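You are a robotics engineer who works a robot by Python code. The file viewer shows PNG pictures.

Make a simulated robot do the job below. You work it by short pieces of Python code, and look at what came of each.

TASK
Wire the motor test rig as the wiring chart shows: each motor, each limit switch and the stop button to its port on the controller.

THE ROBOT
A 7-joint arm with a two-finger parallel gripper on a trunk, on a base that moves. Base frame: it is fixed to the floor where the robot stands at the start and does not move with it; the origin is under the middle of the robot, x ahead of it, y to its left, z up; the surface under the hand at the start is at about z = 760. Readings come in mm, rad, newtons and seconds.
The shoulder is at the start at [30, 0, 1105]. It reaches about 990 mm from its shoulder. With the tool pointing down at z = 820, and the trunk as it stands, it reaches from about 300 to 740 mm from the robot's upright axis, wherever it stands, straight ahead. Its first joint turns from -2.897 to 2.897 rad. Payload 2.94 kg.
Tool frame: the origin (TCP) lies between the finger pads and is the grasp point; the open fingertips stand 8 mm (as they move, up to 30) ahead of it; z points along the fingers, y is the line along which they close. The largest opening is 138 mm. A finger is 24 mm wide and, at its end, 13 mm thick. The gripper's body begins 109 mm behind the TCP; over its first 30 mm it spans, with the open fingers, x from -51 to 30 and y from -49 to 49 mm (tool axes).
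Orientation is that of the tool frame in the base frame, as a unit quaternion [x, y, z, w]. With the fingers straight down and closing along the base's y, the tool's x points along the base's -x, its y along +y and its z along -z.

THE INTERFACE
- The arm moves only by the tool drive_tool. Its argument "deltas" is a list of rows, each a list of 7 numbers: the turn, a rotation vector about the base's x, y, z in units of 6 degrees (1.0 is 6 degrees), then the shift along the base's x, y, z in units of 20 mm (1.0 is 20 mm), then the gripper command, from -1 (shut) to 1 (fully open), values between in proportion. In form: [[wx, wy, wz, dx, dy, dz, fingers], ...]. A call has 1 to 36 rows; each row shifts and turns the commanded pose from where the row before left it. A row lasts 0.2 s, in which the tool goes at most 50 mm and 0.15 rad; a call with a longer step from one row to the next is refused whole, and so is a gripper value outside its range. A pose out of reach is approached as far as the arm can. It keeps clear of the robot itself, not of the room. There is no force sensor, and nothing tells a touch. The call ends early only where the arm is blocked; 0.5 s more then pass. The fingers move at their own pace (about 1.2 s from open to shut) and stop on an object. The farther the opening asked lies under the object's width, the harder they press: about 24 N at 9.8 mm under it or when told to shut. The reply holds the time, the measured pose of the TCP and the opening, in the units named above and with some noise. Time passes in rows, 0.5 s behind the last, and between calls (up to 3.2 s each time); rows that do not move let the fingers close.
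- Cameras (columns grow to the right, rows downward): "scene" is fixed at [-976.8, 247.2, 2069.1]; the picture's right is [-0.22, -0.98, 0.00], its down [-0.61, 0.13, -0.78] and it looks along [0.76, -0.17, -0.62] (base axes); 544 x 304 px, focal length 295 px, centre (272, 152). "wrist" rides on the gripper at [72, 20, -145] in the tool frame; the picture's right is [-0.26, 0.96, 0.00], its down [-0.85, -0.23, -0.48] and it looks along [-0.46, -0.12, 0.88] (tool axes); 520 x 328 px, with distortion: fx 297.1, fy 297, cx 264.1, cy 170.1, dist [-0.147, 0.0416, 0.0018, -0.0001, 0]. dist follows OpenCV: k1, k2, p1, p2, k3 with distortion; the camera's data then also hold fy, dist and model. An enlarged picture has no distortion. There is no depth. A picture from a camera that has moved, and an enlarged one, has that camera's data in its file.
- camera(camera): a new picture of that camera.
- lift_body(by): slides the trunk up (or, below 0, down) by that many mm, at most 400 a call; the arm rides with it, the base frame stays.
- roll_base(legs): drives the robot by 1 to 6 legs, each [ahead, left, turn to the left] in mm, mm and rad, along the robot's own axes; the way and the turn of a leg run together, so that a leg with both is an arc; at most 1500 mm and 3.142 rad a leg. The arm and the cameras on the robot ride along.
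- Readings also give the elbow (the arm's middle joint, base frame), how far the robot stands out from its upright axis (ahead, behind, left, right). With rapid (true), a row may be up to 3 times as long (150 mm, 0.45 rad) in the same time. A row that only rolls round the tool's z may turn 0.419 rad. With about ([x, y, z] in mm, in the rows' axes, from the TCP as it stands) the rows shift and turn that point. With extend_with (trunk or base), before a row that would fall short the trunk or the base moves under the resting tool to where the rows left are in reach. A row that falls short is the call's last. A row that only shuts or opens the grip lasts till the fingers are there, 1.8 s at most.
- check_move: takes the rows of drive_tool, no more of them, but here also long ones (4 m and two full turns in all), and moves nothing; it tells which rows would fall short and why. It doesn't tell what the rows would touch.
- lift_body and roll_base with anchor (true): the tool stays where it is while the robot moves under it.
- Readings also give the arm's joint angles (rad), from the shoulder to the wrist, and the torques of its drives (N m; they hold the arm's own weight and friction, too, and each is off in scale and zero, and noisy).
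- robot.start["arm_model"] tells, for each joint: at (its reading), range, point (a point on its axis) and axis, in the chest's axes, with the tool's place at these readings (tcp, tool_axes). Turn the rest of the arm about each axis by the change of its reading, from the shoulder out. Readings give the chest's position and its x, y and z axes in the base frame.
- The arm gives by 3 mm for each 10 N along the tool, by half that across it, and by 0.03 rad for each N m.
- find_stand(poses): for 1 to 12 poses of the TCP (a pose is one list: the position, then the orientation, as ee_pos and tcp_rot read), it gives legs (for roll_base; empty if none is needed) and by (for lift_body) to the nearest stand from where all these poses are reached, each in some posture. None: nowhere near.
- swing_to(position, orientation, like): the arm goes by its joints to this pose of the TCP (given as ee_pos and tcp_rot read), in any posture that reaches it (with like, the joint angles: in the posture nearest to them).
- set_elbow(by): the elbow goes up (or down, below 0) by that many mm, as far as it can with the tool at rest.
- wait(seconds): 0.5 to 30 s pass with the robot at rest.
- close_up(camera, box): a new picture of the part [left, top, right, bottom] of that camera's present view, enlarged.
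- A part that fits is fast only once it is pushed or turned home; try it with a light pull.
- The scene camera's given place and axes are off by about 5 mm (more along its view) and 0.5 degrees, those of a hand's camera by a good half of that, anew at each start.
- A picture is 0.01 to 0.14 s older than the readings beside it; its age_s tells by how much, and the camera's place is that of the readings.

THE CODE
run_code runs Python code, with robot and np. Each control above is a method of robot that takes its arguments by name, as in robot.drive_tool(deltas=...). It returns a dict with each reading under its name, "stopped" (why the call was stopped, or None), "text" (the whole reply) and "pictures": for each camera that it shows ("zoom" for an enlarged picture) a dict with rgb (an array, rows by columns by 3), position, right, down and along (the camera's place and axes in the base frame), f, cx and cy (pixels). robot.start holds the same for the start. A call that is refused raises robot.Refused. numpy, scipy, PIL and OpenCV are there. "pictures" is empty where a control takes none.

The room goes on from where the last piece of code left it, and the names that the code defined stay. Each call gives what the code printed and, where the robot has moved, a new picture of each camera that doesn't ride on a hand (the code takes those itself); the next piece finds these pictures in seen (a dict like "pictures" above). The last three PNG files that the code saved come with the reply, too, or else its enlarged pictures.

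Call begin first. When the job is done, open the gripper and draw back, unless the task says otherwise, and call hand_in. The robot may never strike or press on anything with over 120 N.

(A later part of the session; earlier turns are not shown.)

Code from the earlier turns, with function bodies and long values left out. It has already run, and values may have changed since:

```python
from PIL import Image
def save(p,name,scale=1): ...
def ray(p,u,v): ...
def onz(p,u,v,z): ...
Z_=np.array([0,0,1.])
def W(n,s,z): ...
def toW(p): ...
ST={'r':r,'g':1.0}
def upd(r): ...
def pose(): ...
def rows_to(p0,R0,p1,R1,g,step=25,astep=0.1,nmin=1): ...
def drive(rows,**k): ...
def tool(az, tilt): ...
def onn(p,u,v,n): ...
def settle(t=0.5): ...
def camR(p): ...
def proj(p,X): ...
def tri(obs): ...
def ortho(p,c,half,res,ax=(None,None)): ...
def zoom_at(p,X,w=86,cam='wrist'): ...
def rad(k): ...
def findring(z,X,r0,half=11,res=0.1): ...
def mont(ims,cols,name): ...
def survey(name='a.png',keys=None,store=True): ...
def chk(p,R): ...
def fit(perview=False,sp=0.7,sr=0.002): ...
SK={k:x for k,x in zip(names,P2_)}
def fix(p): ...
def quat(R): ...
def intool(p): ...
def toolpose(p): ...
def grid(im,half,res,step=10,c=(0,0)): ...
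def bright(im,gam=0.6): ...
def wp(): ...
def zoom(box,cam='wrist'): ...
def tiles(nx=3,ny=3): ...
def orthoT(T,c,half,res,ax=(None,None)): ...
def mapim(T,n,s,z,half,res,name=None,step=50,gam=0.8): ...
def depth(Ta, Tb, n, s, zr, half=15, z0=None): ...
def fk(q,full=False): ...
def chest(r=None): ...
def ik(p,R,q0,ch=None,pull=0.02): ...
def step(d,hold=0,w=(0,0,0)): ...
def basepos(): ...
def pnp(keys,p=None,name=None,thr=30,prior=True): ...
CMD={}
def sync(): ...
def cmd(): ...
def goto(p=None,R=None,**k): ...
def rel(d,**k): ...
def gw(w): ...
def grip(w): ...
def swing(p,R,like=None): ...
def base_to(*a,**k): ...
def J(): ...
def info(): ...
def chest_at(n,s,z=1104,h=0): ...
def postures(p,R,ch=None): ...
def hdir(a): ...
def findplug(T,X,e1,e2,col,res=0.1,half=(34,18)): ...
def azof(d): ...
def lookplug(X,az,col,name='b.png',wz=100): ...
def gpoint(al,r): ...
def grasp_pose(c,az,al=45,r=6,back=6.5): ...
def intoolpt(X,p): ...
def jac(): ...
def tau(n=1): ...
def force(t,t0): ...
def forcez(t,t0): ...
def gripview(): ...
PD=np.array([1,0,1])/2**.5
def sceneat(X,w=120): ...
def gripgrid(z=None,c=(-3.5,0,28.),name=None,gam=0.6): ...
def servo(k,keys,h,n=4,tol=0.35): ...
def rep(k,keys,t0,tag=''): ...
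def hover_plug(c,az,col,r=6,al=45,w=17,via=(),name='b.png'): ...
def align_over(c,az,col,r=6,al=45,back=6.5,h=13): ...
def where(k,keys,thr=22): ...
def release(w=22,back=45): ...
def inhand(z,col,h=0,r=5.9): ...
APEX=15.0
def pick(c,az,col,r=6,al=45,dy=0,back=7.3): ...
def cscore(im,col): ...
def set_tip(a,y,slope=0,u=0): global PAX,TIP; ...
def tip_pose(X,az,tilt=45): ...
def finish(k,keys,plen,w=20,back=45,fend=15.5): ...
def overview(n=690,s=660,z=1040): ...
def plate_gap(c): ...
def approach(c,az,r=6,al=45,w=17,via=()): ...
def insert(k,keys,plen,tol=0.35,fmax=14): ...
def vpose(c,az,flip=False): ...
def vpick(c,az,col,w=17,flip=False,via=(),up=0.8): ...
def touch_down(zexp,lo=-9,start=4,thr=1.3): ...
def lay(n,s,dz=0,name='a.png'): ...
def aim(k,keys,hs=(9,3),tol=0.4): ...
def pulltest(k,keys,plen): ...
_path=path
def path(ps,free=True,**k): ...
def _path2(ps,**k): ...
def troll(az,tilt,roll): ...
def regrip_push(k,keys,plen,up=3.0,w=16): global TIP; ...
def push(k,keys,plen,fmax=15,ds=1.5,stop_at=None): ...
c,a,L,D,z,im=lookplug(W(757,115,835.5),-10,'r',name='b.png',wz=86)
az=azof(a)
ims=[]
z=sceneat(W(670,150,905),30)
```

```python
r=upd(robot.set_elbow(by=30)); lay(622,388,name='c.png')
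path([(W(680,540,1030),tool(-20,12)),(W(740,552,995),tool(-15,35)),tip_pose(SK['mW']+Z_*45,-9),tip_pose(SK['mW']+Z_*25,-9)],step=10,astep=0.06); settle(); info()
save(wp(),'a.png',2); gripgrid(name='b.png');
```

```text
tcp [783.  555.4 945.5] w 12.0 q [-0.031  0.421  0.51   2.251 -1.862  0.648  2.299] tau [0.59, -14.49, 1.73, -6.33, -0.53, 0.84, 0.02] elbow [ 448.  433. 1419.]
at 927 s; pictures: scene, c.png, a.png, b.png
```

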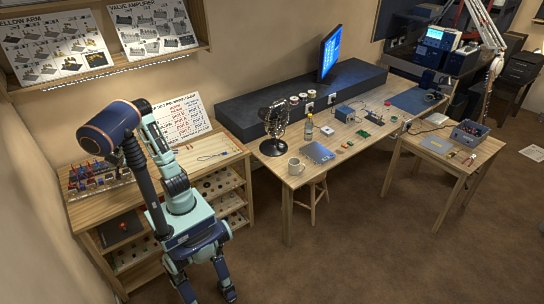

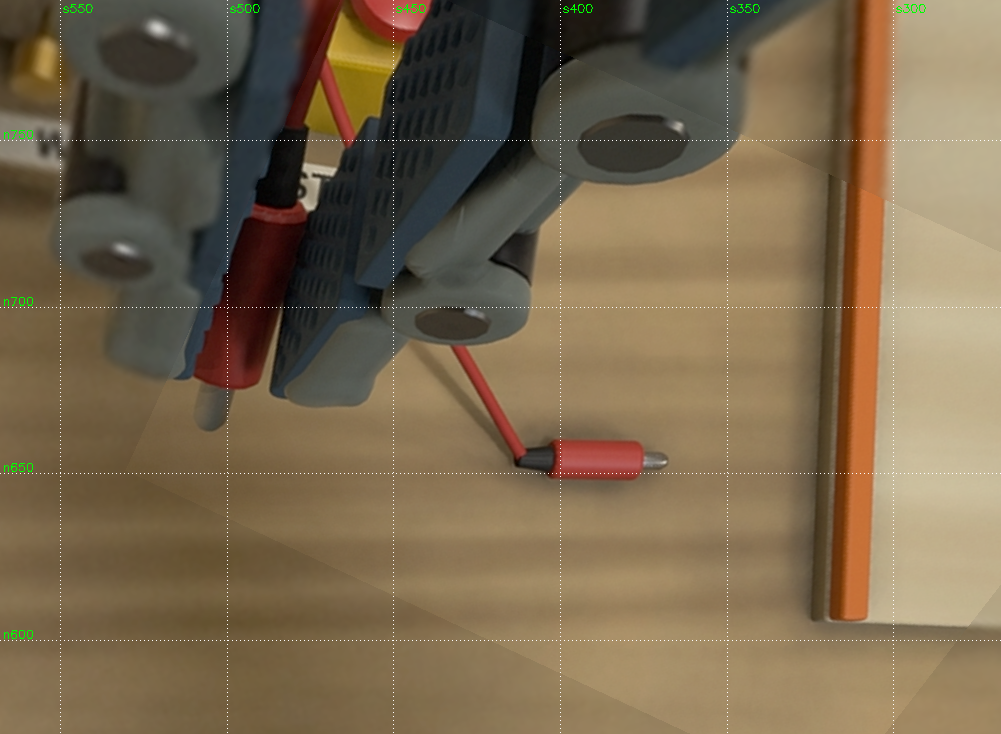

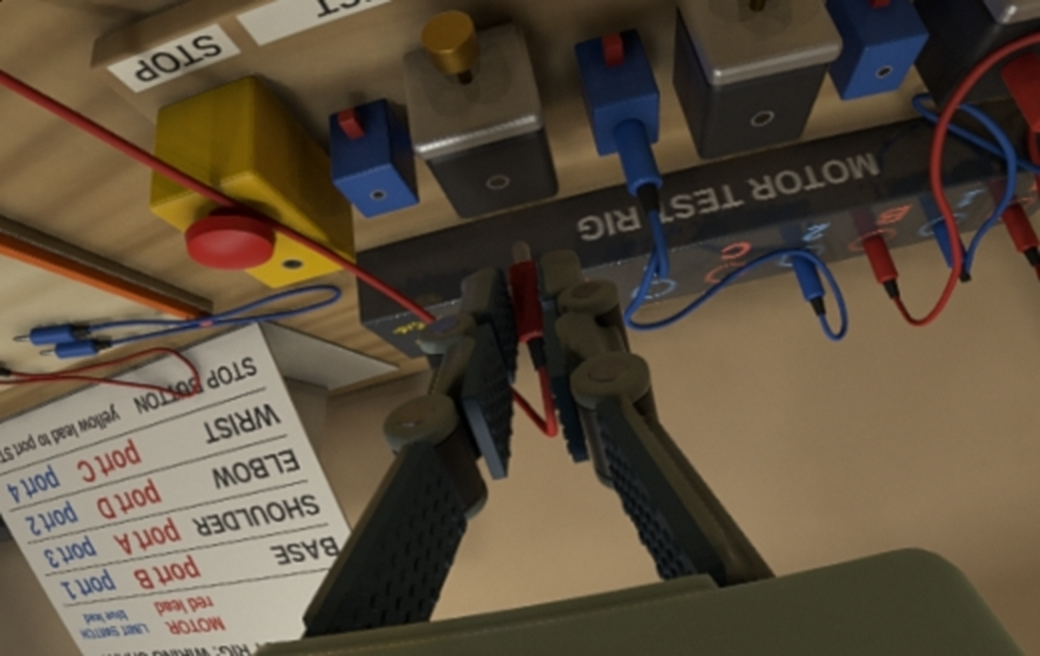

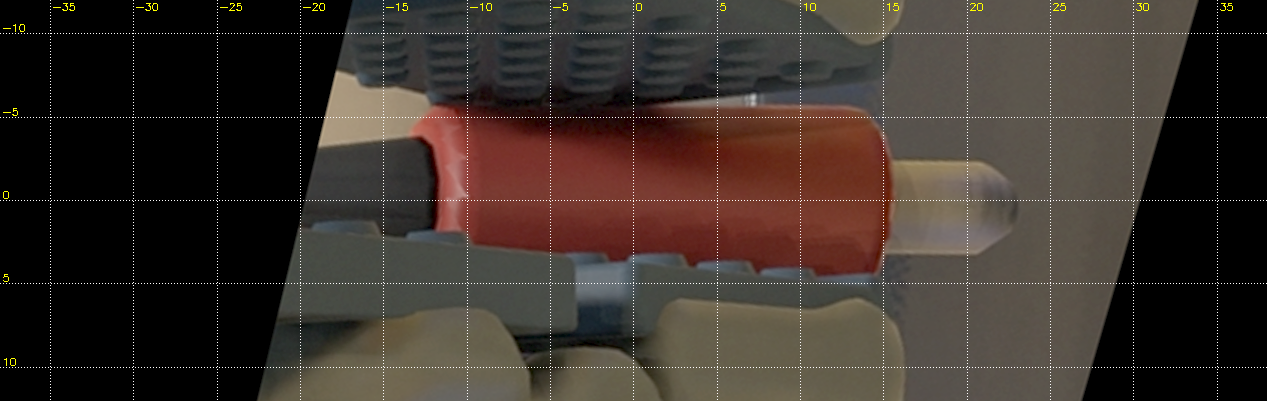

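```python
set_tip(22.45,0.45,0.006)
KS=['mW','mE','sW','stop','sS']
ok=insert('mW',KS,9.4)
if ok:
    im=finish('mW',KS,9.4,w=20,fend=14.5); Image.fromarray(im).save('b.png')
    goto(W(700,550,1020),tool(-5,20)); T=overview(670,470,1040); info()
```

```text
start [ 0.83  3.26 25.59] {'mW': 0.04, 'mE': 0.01, 'sW': 0.06, 'stop': 0.02, 'sS': 0.0}
  h 9 [1.34 0.52 9.9 ] 5 True 0.08
  h 9 [-0.1  -0.63  8.74] 5 True 0.02
  h 3 [-1.03  0.2   3.07] 5 True 0.04
  h 3 [-0.19 -0.46  3.09] 5 True 0.04
  h 3 [ 0.23 -0.74  3.14] 5 True 0.02
  h 3 [0.01 0.09 3.14] 5 True 0.09
(-0.1 0.8 2.5|-0N 4) (0.3 0.6 2.2|0N 4) (0.5 0.2 0.9|0N 4) (-0.6 0.2 -0.2|1N 4) (-0.5 0.2 -1.1|1N 4) (-0.5 0.1 -1.9|2N 4) (-0.4 -0.1 -2.7|5N 4) (-0.4 -0.1 -3.7|6N 4) (-0.4 -0.1 -3.8|7N 4) (0.1 0.0 -4.7|9N 4) (0.4 0.4 -5.0|11N 4) (0.6 0.6 -7.5|11N 4) (0.6 0.7 -8.9|11N 4) (0.6 0.6 -9.3|11N 4) (0.6 0.6 -9.6|13N 4)
True
 cmd -17.3 [ 0.73  0.51 -9.7 ] F [-1.   1.9 15.7] Fz 14.0
 pull -7.3 N: depth -9.70 -> -9.79
 rest 7.6
tcp [ 669.1  473.3 1040. ] w 138.1 q [ 0.506  0.244  0.731  1.89  -0.152  1.161  0.307] tau [0.52, -11.65, 2.31, -7.73, 0.07, 0.1, 0.05] elbow [ 384.  376. 1449.]
at 949 s; pictures: scene, a.png, b.png, c.png
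```

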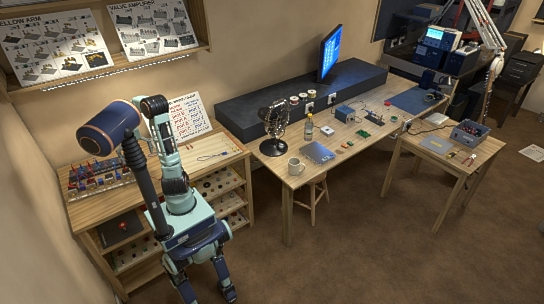

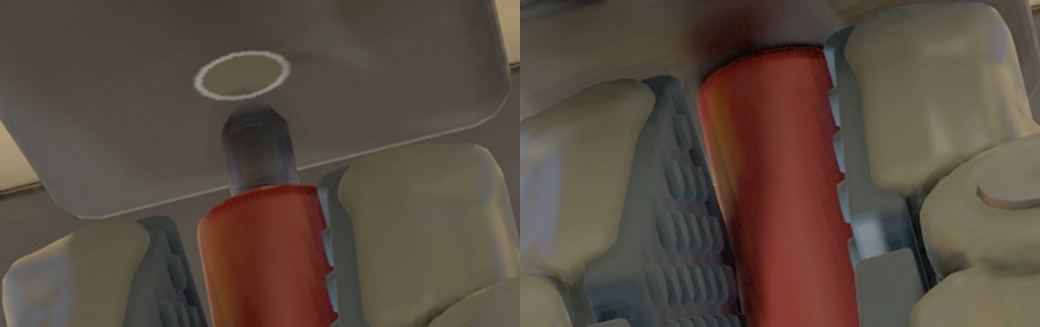

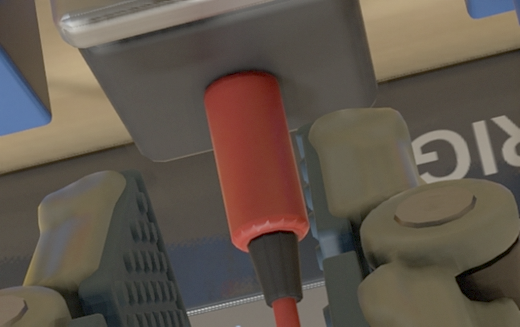

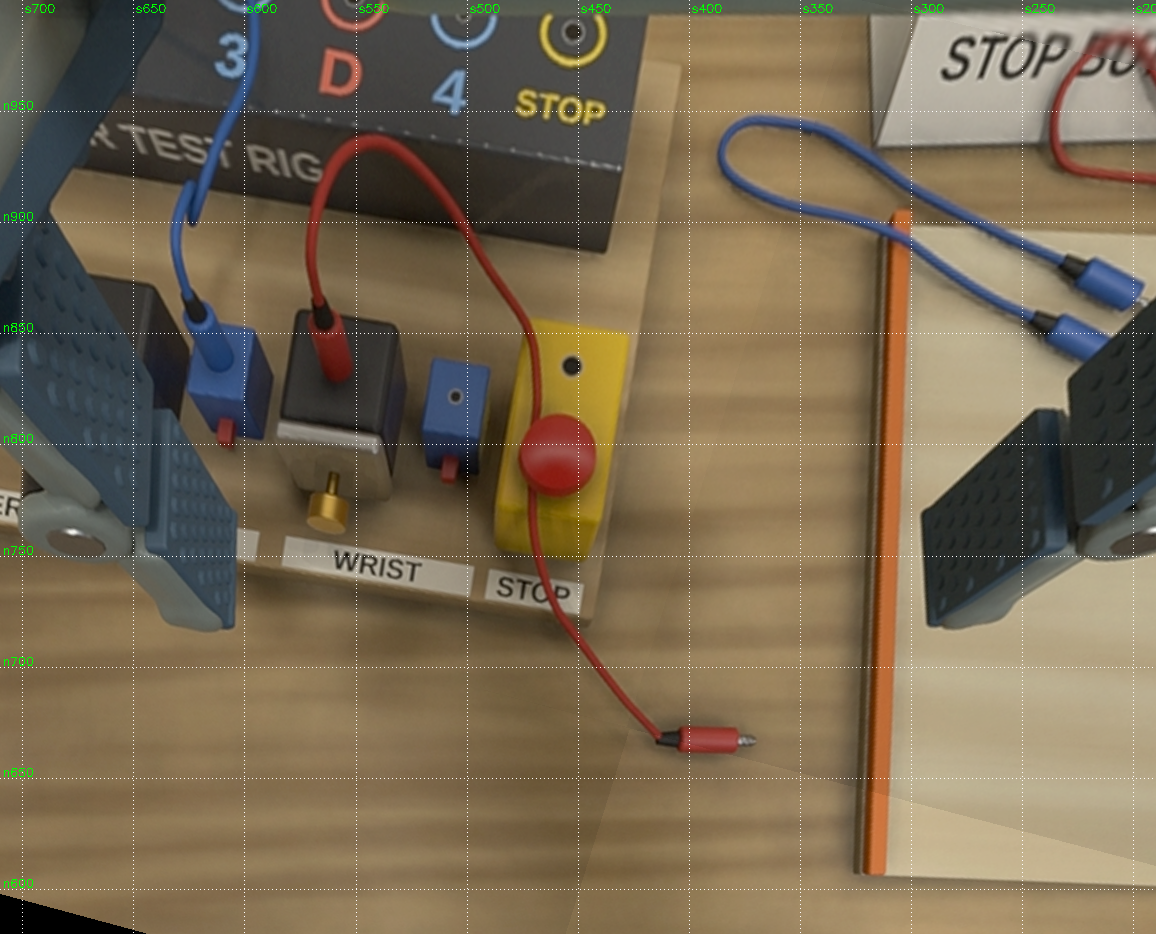

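```python
settle(2)
c,a,L,D,z,im=lookplug(W(667,392,827.5),-91,'r',name='b.png',wz=86); az=azof(a)
approach(c,az,w=20,via=[(W(670,420,1010),tool(45,-15))]); m=pick(c,az,'r'); info()
path([(W(670,470,900),None),(W(680,560,940),None)],step=8); settle(); save(wp(),'c.png',2)
```

```text
plug [667.5 390.7 827.5] az -91.5 L 27.2 D 11.80
 over {'apex': np.float64(20.14), 'rear': np.float64(-7.94), 'y': np.float64(2.28), 'slope': np.float64(-0.016)}
Traceback (most recent call last):
  File "code99", line 4, in <module>
    approach(c,az,w=20,via=[(W(670,420,1010),tool(45,-15))]); m=pick(c,az,'r'); info()
                                                                ~~~~^^^^^^^^^^
  File "code46", line 25, in pick
    if m is None or abs(m['y']-0.3)>3.5 or abs(m['apex']-APEX)>4.5: mont(ims,1,'a.png'); raise RuntimeError('plug not where expected')
                                                                                         ^^^^^^^^^^^^^^^^^^^^^^^^^^^^^^^^^^^^^^^^^^^^^
RuntimeError: plug not where expected
at 959 s; pictures: scene, b.png, a.png
```

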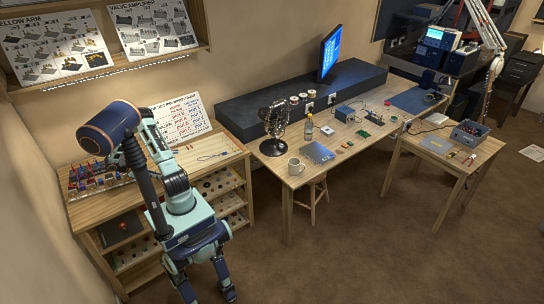

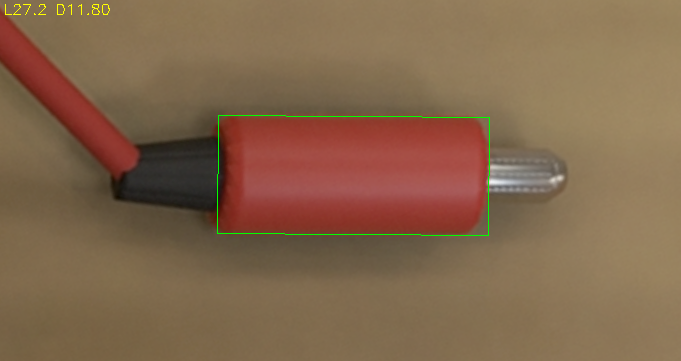

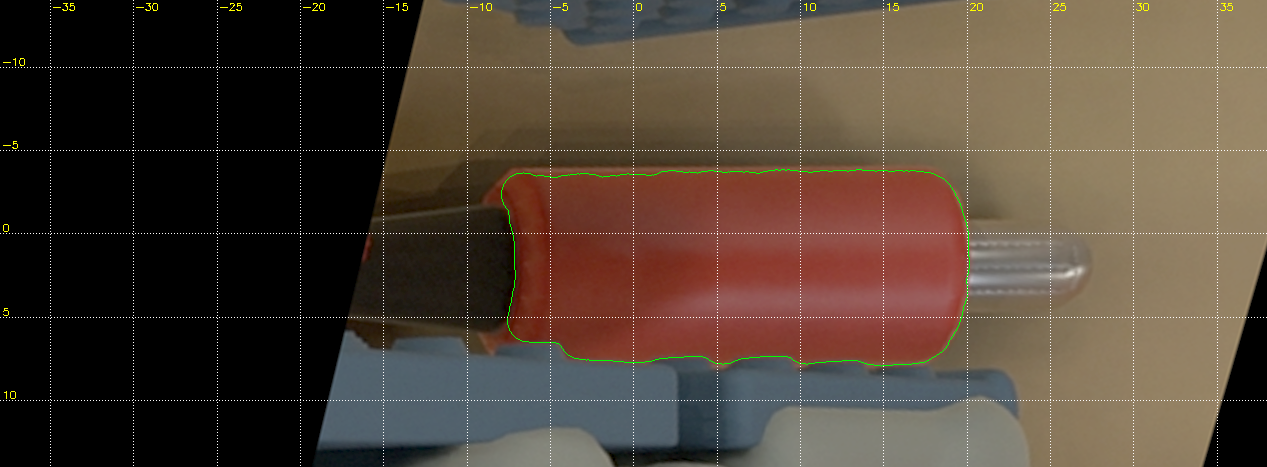

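```python
def _path2(ps,**k):
    p0=CMD['p'].copy(); e=_path(ps,free=False,**k)
    if np.linalg.norm(e)>8: sync(); raise RuntimeError('off by %s'%e)
    if np.linalg.norm(CMD['p']-p0)>35: CMD['p']=CMD['p']+0.4*e
    return e
def pick(c,az,col,r=6,al=45,dy=0,back=7.3):
    pg,Rg=align_over(c,az,col,r,al,back,h=13+(r-6)*2); ims=[]
    h=13+(r-6)*2
    m,im=inhand(gripview(),col,h+2,r-.1); ims.append(im); print(' over',m)
    if m is None or abs(m['y']-0.3)>5.5 or abs(m['apex']-APEX)>7 or abs(m['slope'])>0.1: mont(ims,1,'a.png'); raise RuntimeError('plug not where expected')
    rel(Rg@PD*(m['apex']-APEX)+Rg[:,1]*(m['y']-0.3+dy))
    for it in range(3):
        h=touch_down(pg[2],thr=1.3); m,im=inhand(gripview(),col,0,r-.1); print(' down',m)
        if m is None or -0.7<m['apex']-APEX<1.2: break
        rel([0,0,3.5]); rel(Rg@PD*(m['apex']-APEX))
    ims.append(im)
    if h>2.5 or m is None: mont(ims,1,'a.png'); raise RuntimeError('early touch')
    w=grip(0); rel([0,0,25],step=6); settle(); m,im=inhand(gripview(),col,0,r-.1); ims.append(im); print(' held',w,m); mont(ims[-2:],1,'a.png'); return m
m=pick(c,az,'r'); info()
path([(W(670,470,900),None),(W(680,560,940),None)],step=8); settle(); save(wp(),'c.png',2)
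```

```text
over {'apex': np.float64(20.98), 'rear': np.float64(-7.16), 'y': np.float64(0.7), 'slope': np.float64(-0.015)}
 touch at -2.5 [0.2, 0.1, 0.1, -0.1, 0.0, 0.1, 0.1, 0.5, 1.2, 1.3]
 down {'apex': np.float64(14.08), 'rear': np.float64(-13.76), 'y': np.float64(0.91), 'slope': np.float64(0.026)}
 touch at -2.0 [1.1, 2.5]
 down {'apex': np.float64(14.08), 'rear': np.float64(-13.88), 'y': np.float64(0.87), 'slope': np.float64(0.015)}
 touch at -3.5 [0.4, 0.2, 0.3, 3.5]
 down {'apex': np.float64(15.64), 'rear': np.float64(-12.32), 'y': np.float64(1.03), 'slope': np.float64(0.003)}
 held 12.0 {'apex': np.float64(15.88), 'rear': np.float64(-11.72), 'y': np.float64(0.35), 'slope': np.float64(0.048)}
tcp [669.5 408.3 871.6] w 12.0 q [ 0.087  0.806  0.635  1.977 -1.115  1.382 -0.253] tau [0.58, -16.74, 3.63, -4.03, -0.34, 1.26, 0.0] elbow [ 555.  407. 1333.]
at 984 s; pictures: scene, a.png, c.png
```

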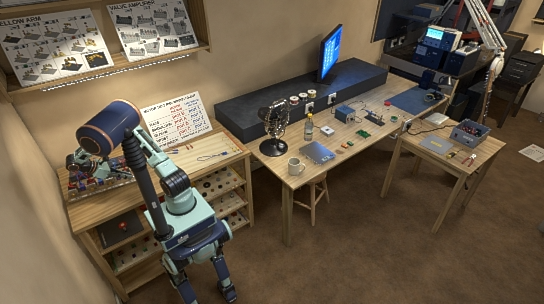

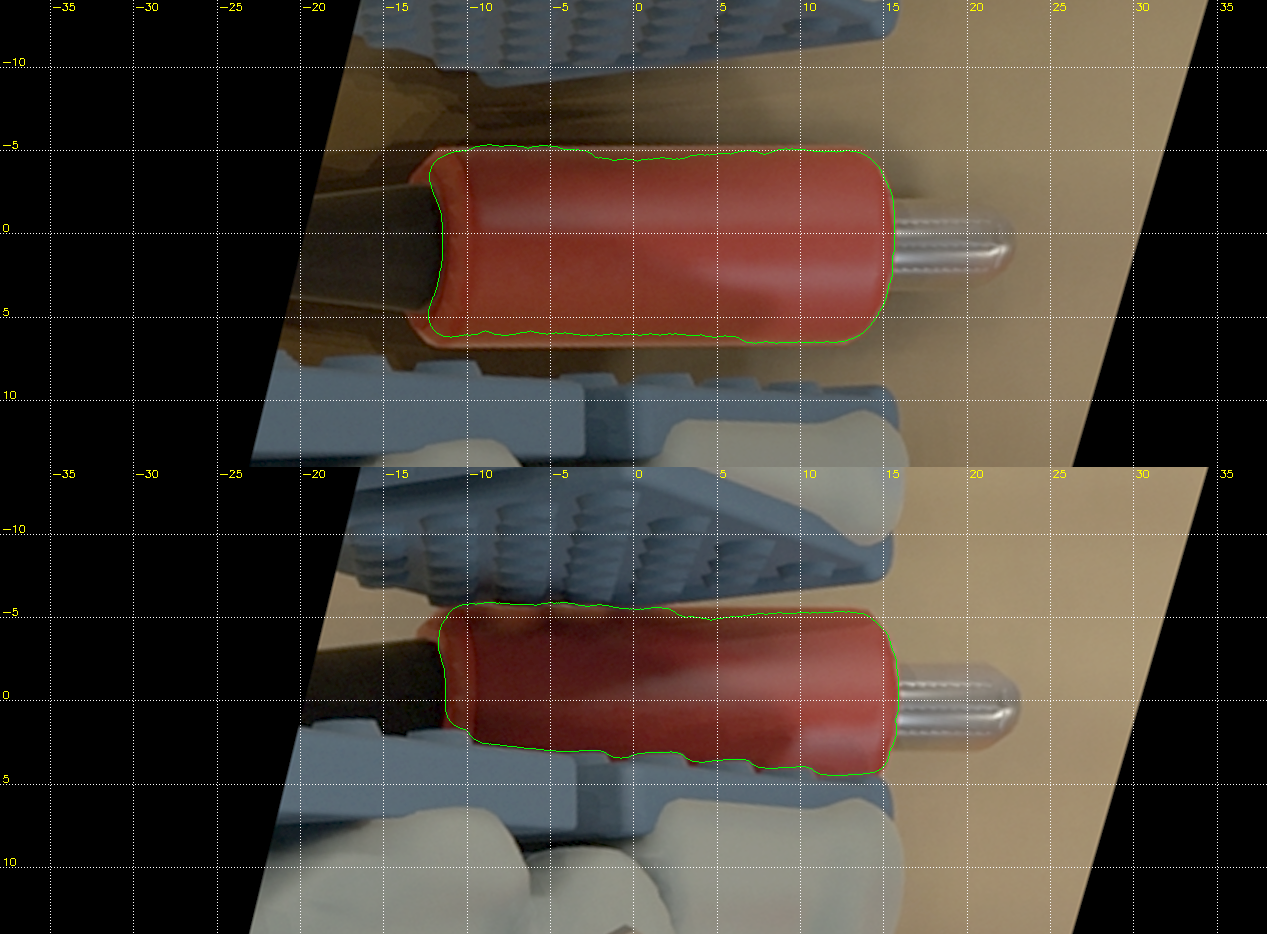

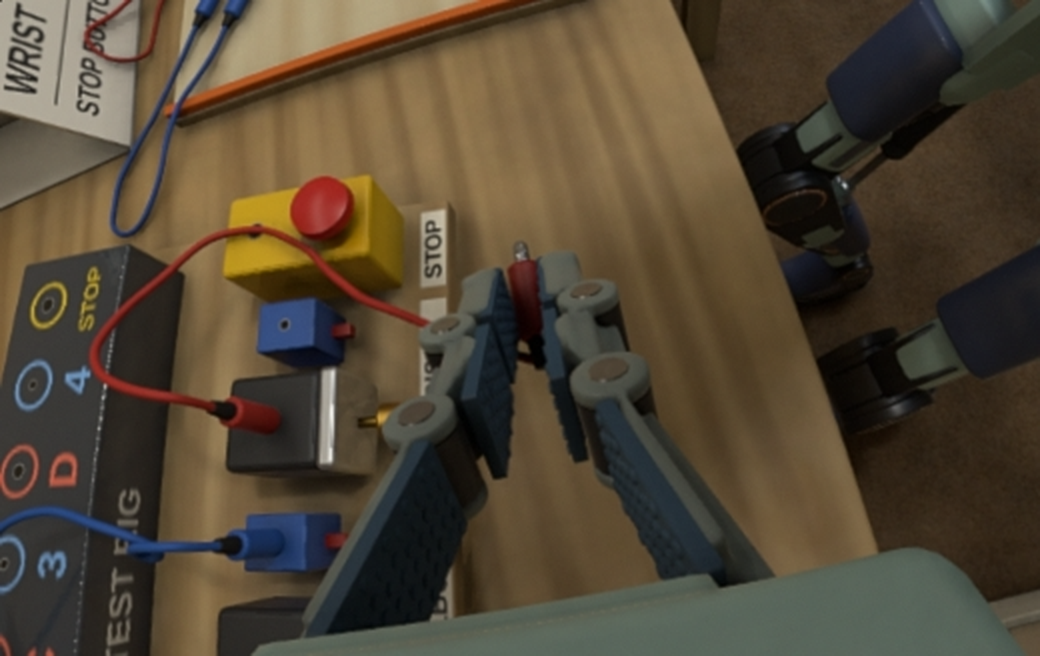

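```python
set_tip(22.65,0.4,0.006)
path([(W(700,600,1060),tool(88,-30)),(W(760,630,1140),tool(85,-5))],step=10,astep=0.06); settle(); ims=[wp()['rgb'],sceneat(W(820,600,1000),120)['rgb']]
path([(W(830,650,1150),troll(85,-5,45)),(W(880,650,1120),troll(85,45,40))],step=10,astep=0.06); settle(); ims+=[wp()['rgb'],sceneat(W(820,600,1000),120)['rgb']]; info()
path([(W(925,635,1020),troll(85,45,30)),tip_pose(SK['C']+Z_*60,85)],step=10,astep=0.06); settle(); info()
mont(ims,2,'b.png'); save(wp(),'a.png',2); save(sceneat(W(880,620,930),80),'c.png',2)
```

```text
tcp [ 878.6  650.1 1120.5] w 12.0 q [ 0.831  0.892  1.452  1.785 -0.78   0.356 -1.026] tau [0.69, -14.75, 8.88, -6.69, 0.08, -1.71, 0.07] elbow [ 495.  226. 1328.]
tcp [960.  604.4 983.4] w 12.0 q [ 0.433  1.353  1.349  0.869 -0.546  1.194 -1.206] tau [0.84, -24.24, 8.19, -3.43, 1.07, -0.55, 0.04] elbow [ 613.  298. 1173.]
at 1002 s; pictures: scene, b.png, a.png, c.png
```

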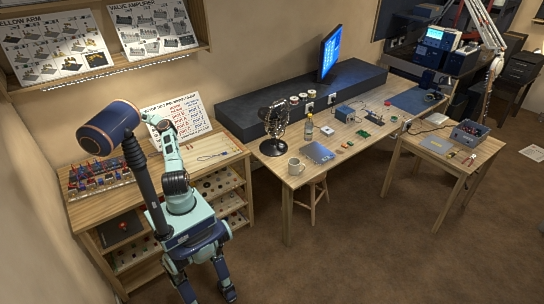

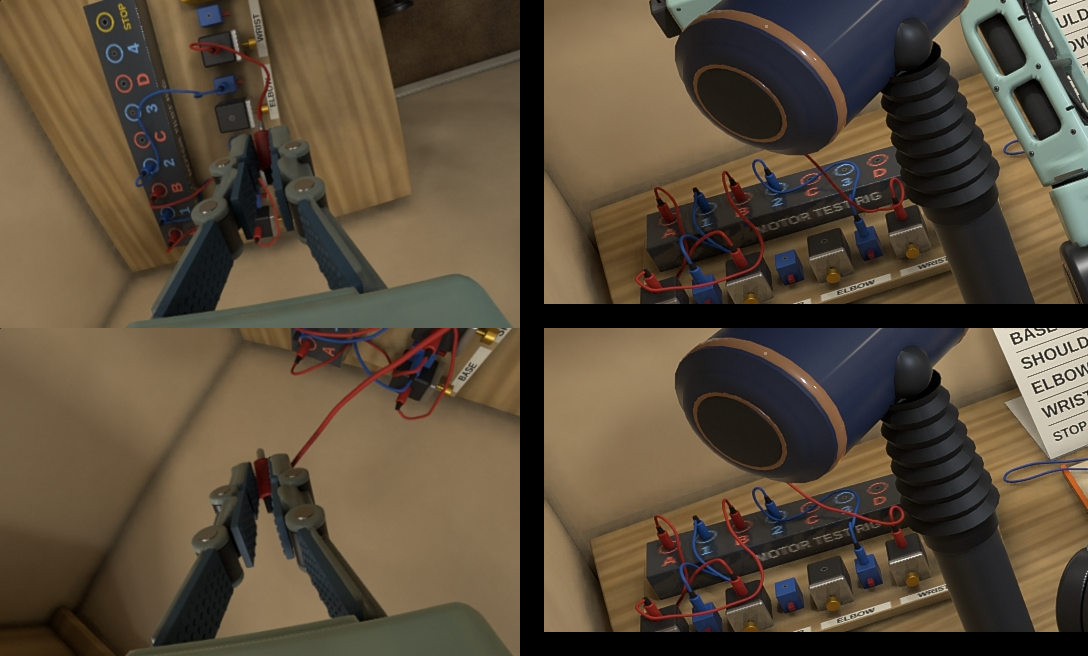

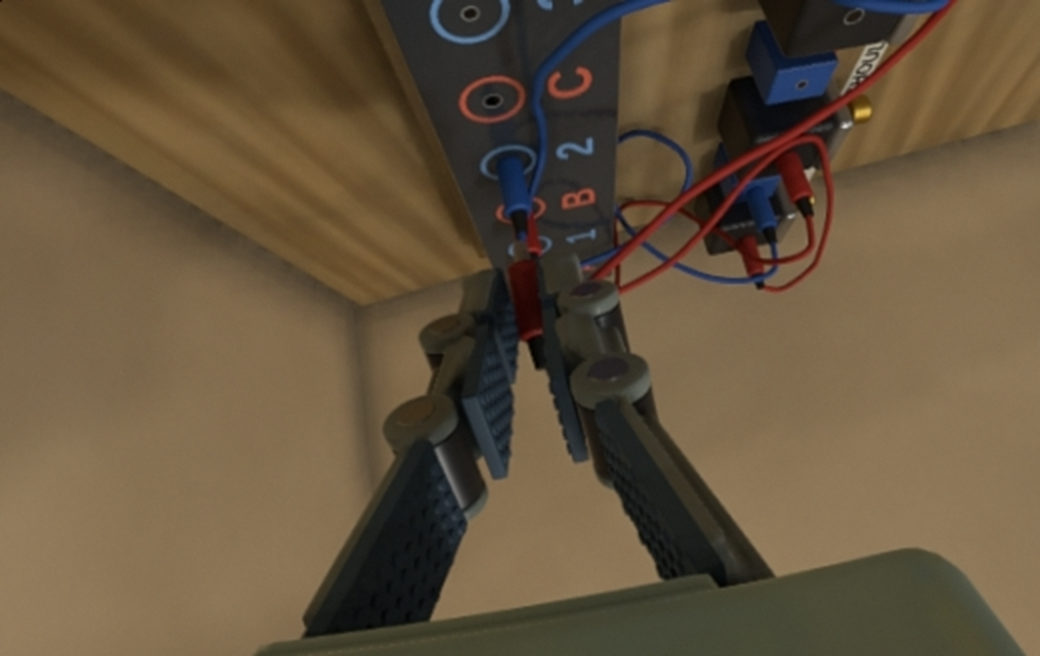

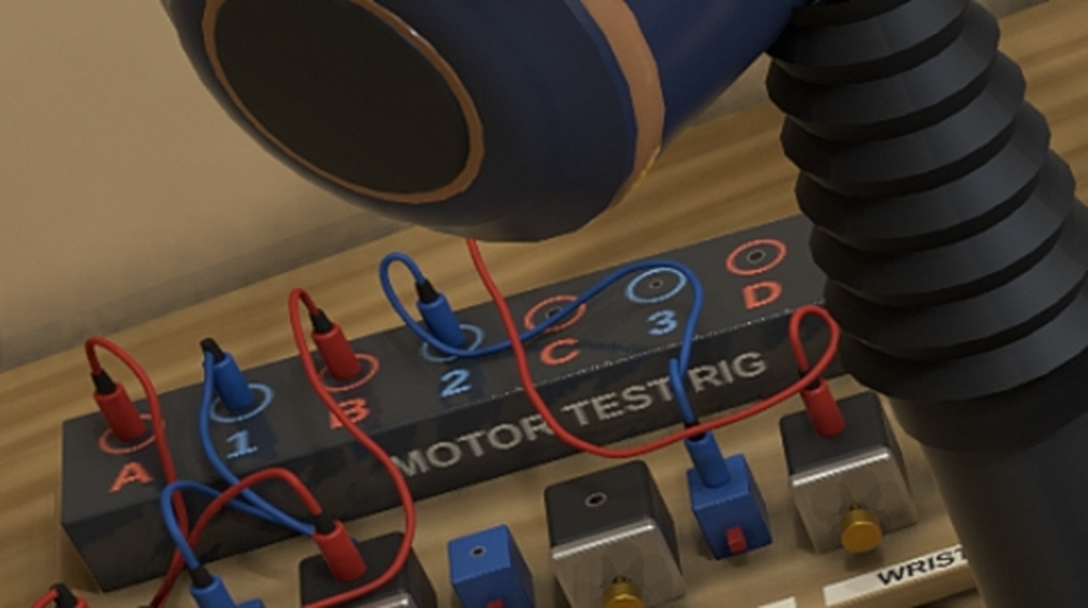

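```python
r=upd(robot.set_elbow(by=60)); goto(*tip_pose(SK['C']+Z_*25,85),step=8); settle(); info(); g0=gripgrid(); m,im=inhand(gripview(),'r'); print(m)
save(wp(),'c.png',2); Image.fromarray(g0).save('b.png')
KS=['C','3','D','sS','mE','4']
d,e,Rt=where('C',KS); print(toW(d),e)
```

```text
tcp [958.6 605.  947.1] w 12.0 q [ 0.333  1.199  0.824  0.901  0.026  1.084 -1.477] tau [0.62, -24.54, 6.57, -6.57, 1.07, -0.17, 0.05] elbow [ 610.  329. 1215.]
{'apex': np.float64(16.06), 'rear': np.float64(-12.26), 'y': np.float64(0.45), 'slope': np.float64(0.028)}
[-0.0055  0.6853 25.5511] {'C': 0.03, '3': 0.02, 'sS': 0.0}
at 1005 s; pictures: scene, c.png, b.png
```

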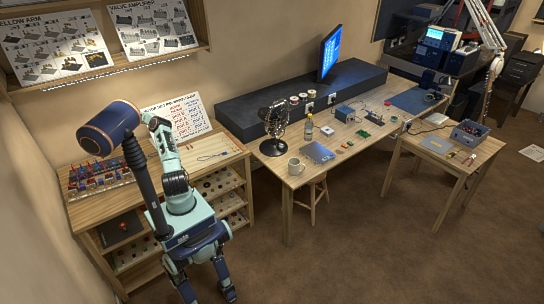

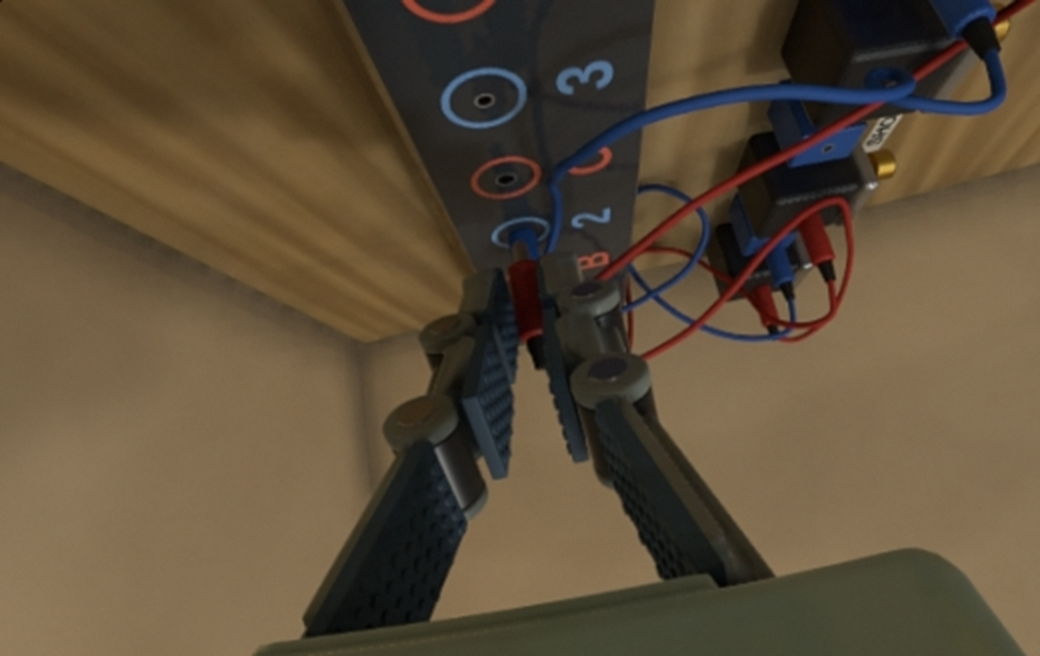

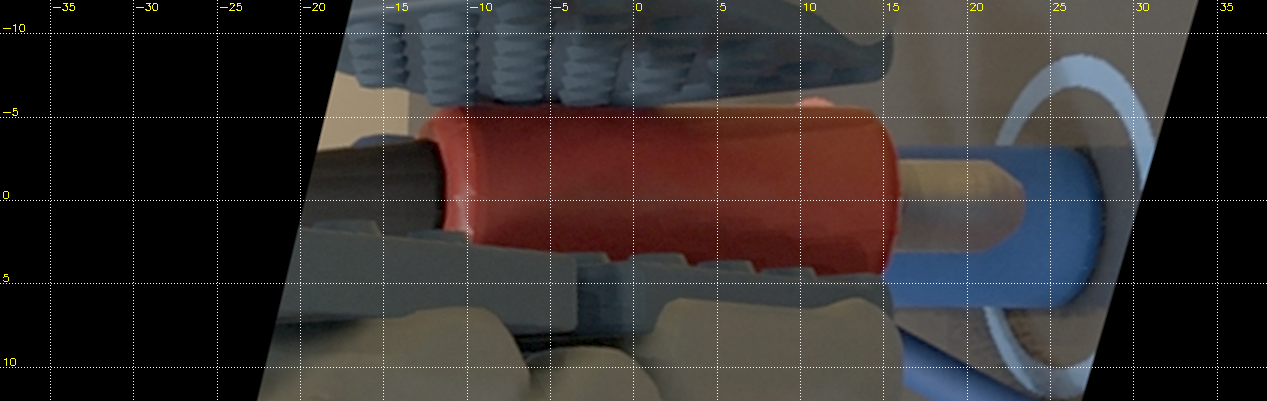

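```python
set_tip(22.85,0.35,0.006)
ok=insert('C',KS,9.4); save(wp(),'c.png',2)
```

```text
start [ 0.04  0.68 25.35] {'C': 0.03, '3': 0.02, 'sS': 0.0}
  h 9 [0.16 1.45 9.33] 3 True 0.04
  h 9 [-0.38  0.17  9.75] 4 True 0.03
  h 3 [-0.24  0.09  2.59] 4 True 0.03
(0.2 -1.7 2.7|-0N 3) (-0.0 0.4 1.1|0N 3) (-0.1 0.5 0.6|0N 3) (0.0 0.2 -0.2|1N 3) (-0.0 0.5 -0.7|1N 3) (0.0 0.1 -0.9|3N 3) (-0.0 0.1 -1.7|5N 3) (-0.0 -0.5 -2.7|6N 3) (-0.1 -0.4 -3.5|7N 3) (0.2 -0.2 -4.4|8N 3) (0.2 -0.1 -4.7|9N 3) (0.3 -0.4 -4.7|10N 3) (0.2 -0.2 -5.2|12N 3) (0.2 -0.5 -8.8|10N 3) (0.2 -0.8 -9.2|9N 3) (0.2 -0.3 -9.6|11N 3) (0.2 -0.5 -9.6|16N 3)
True
at 1016 s; pictures: scene, a.png, b.png, c.png
```

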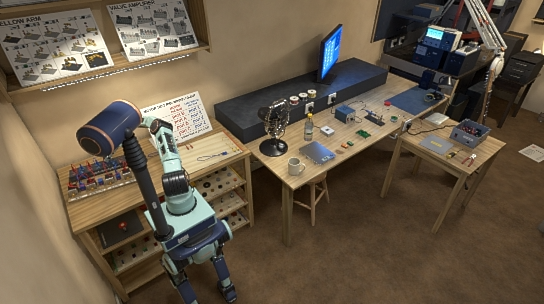

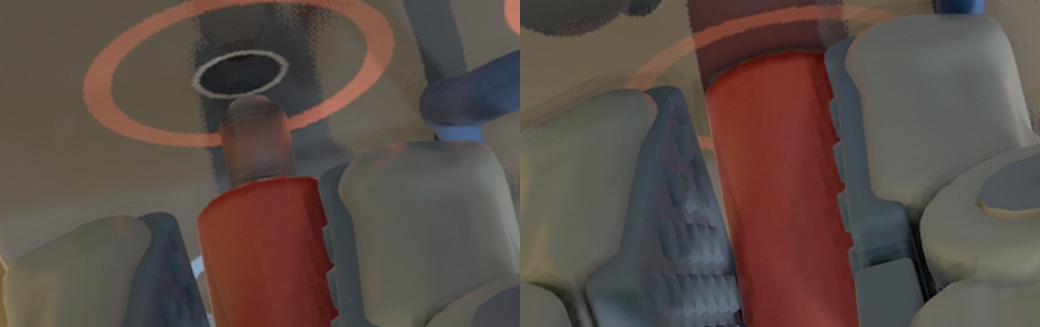

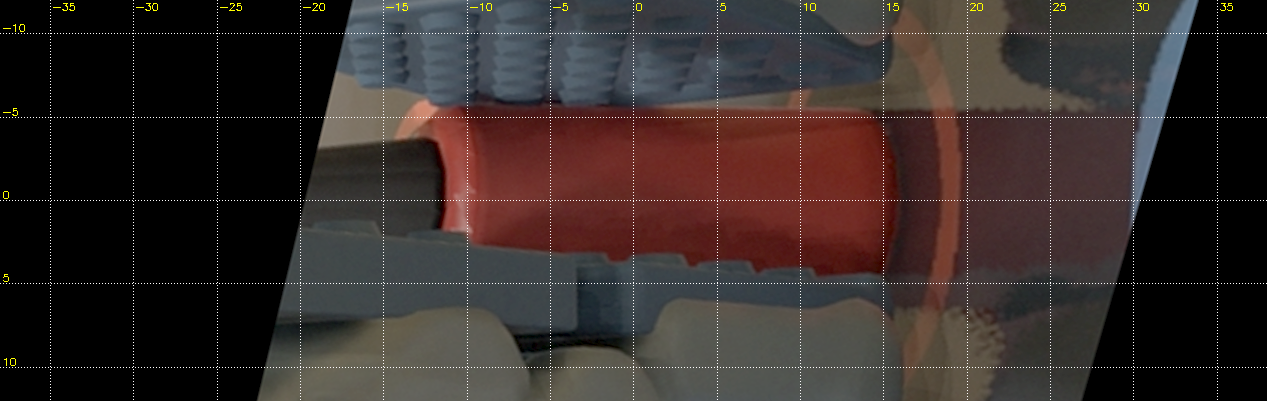

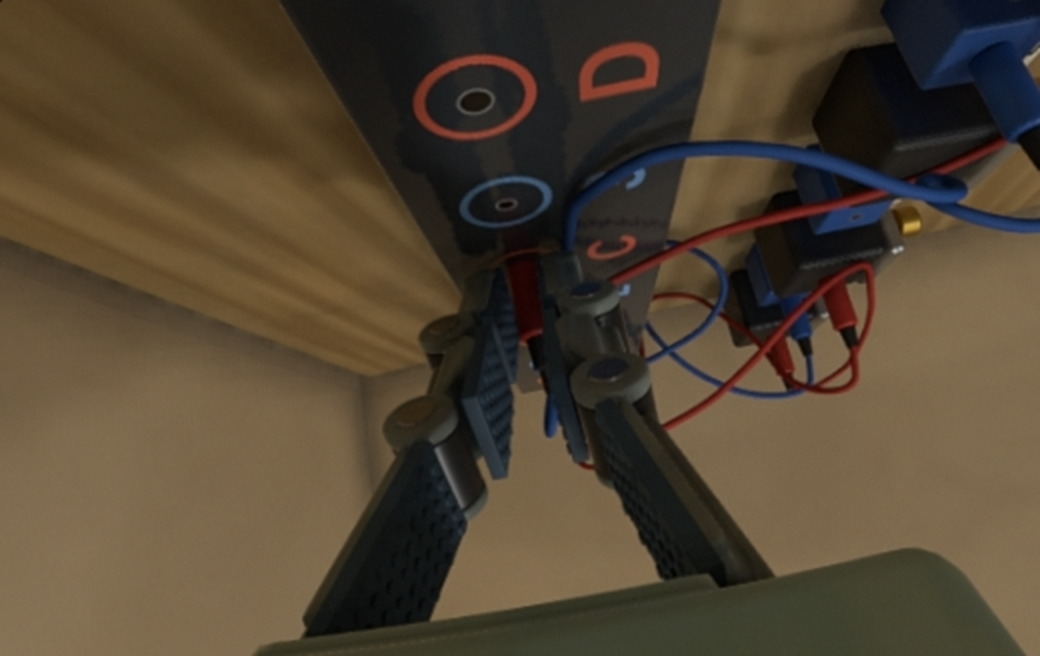

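```python
im=finish('C',KS,9.4,w=20,fend=14.5); Image.fromarray(im).save('a.png')
path([(W(880,570,1060),tool(60,30)),(W(770,620,1060),tool(0,0))],g=gw(138)); settle(); T=tiles(2,2); mapim(T,880,620,882,(200,130),0.35,'b.png'); save(sceneat(W(870,620,900),70),'c.png',2); info()
```

```text
pull -3.1 N: depth -9.58 -> -9.66
 rest 0.8
tcp [ 769.3  620.7 1060.4] w 137.6 q [-0.183  0.494  0.288  1.401 -0.134  1.264  0.499] tau [0.54, -18.01, 1.84, -8.55, 0.02, -0.05, -0.02] elbow [ 468.  457. 1406.]
at 1026 s; pictures: scene, a.png, b.png, c.png
```

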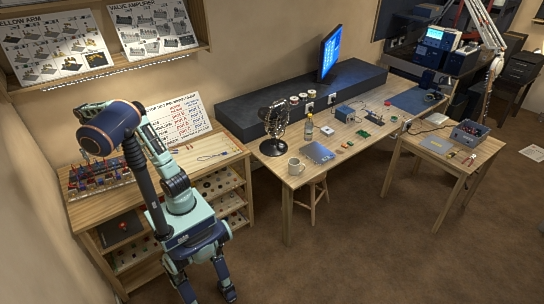

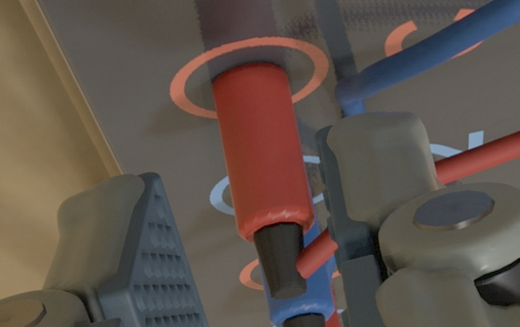

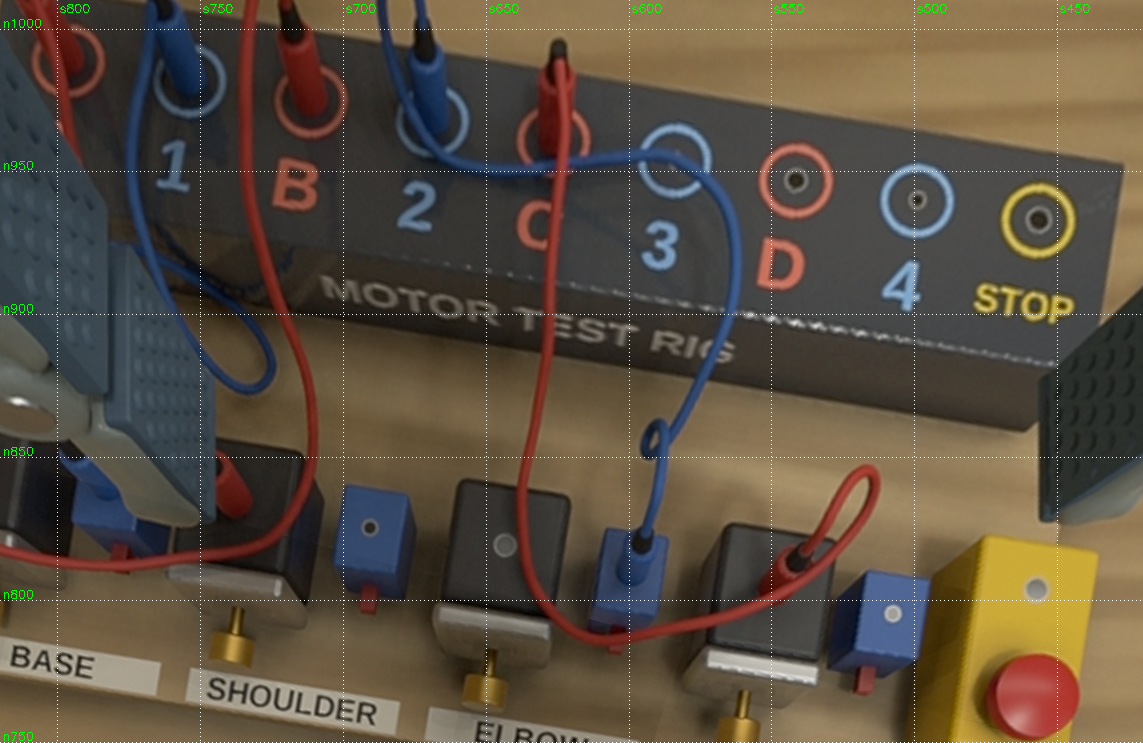

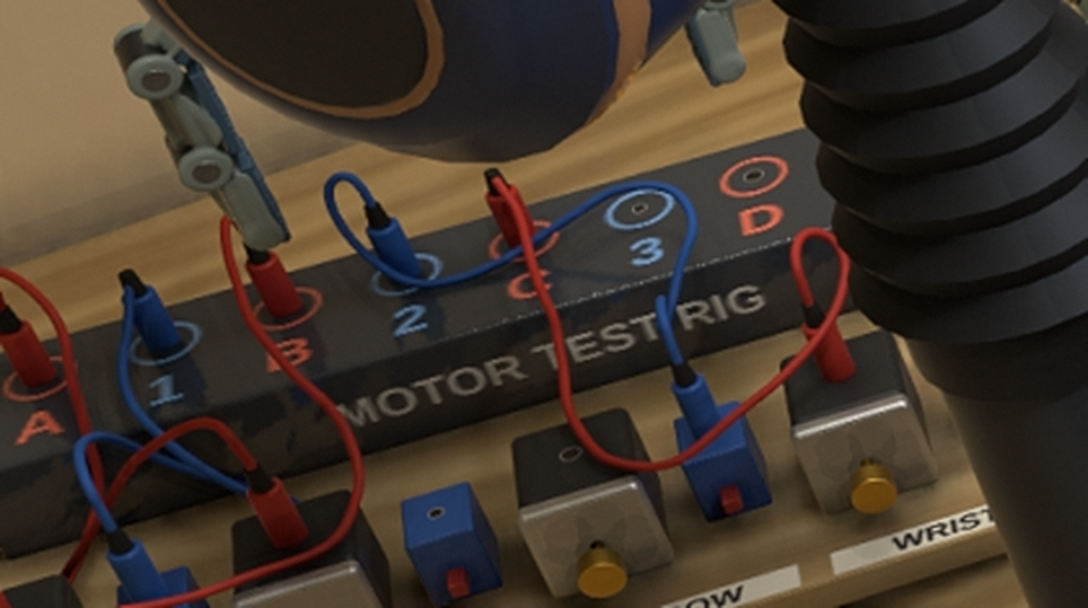

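```python
goto(W(660,409,1080),tool(0,0)); base_to(248,220)
goto(W(700,110,1040),tool(0,-10)); settle(); T=tiles(); mapim(T,770,100,836,(260,190),0.42,'c.png')
mapim(T,640,-10,836,(70,50),0.14,'b.png',step=10);
```

```text
base [244.905 217.837   0.023]
at 1034 s; pictures: scene, c.png, b.png
```

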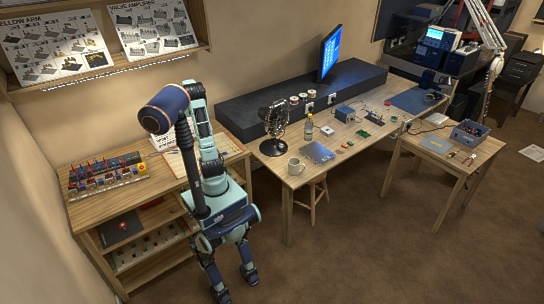

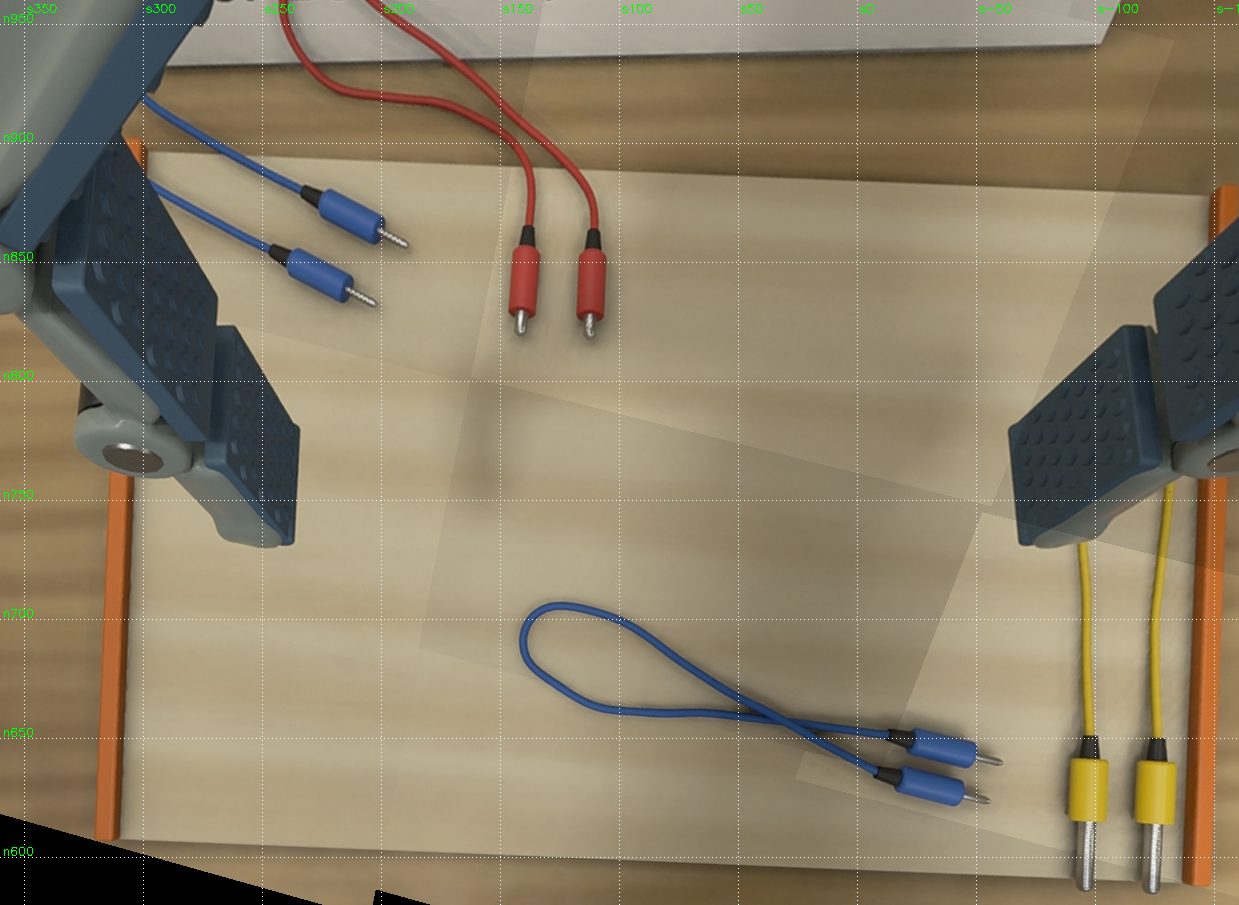

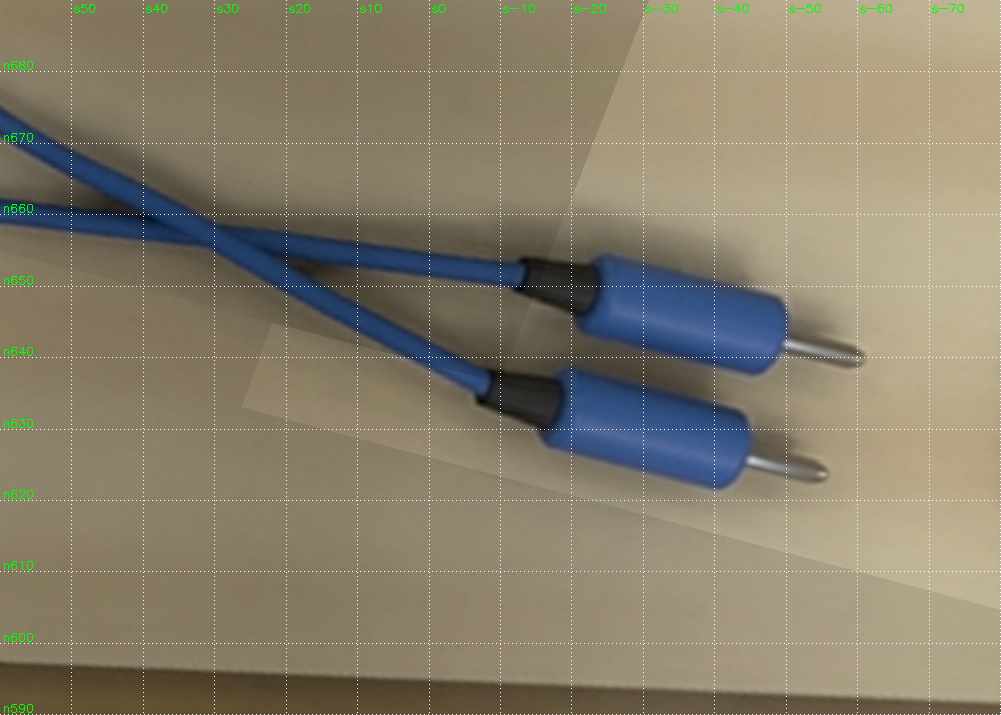

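```python
def vgrab(c,az,col,w=17,via=(),r=6):
    t=vpick(c,az,col,w=w,via=via)
    if abs(t[1]-0.3)>4 or abs(t[0])>6: raise RuntimeError('off')
    R=CMD['R']; rel(R[:,0]*(t[0]-1.0)+R[:,1]*(t[1]-0.3))
    h=touch_down(ST['pg'][2]+(r-6)*0,start=4,lo=-6,thr=1.2); rel([0,0,1.8]); w=grip(0); ST['vz']=CMD['p'][2]; print('width',w)
    rel([0,0,25],step=6); settle(); return w
def vdrop(w=22):
    h=touch_down(ST['vz'],start=3,lo=-5,thr=1.2); rel([0,0,1.0]); grip(w); settle(); rel([0,0,40],step=8)
c,a,L,D,z,im=lookplug(W(844,227,835.5),-118,'b',name='c.png',wz=86); az=azof(a)
w=vgrab(c,az,'b',via=[(W(800,200,1000),tool(40,0))]); save(wp(),'c.png',2); info()
```

```text
plug [845.1 226.4 835.5] az -117.5 L 29.6 D 11.80
plug [844.4 227.9 835.5] az -118.4 L 28.9 D 10.91
 in tool [ 0.2  1.5 37.5]
 touch at -1.0 [0.1, -0.0, -0.2, 0.9, 0.1, 0.6, 0.1, 1.1, 2.1]
width 12.0
tcp [845.9 226.7 882.7] w 12.0 q [ 0.185  0.763  0.272  1.491 -0.236  0.916 -0.913] tau [0.49, -20.52, 2.34, -7.24, -0.02, -0.05, 0.04] elbow [ 550.  180. 1344.]
at 1049 s; pictures: scene, b.png, a.png, c.png
```

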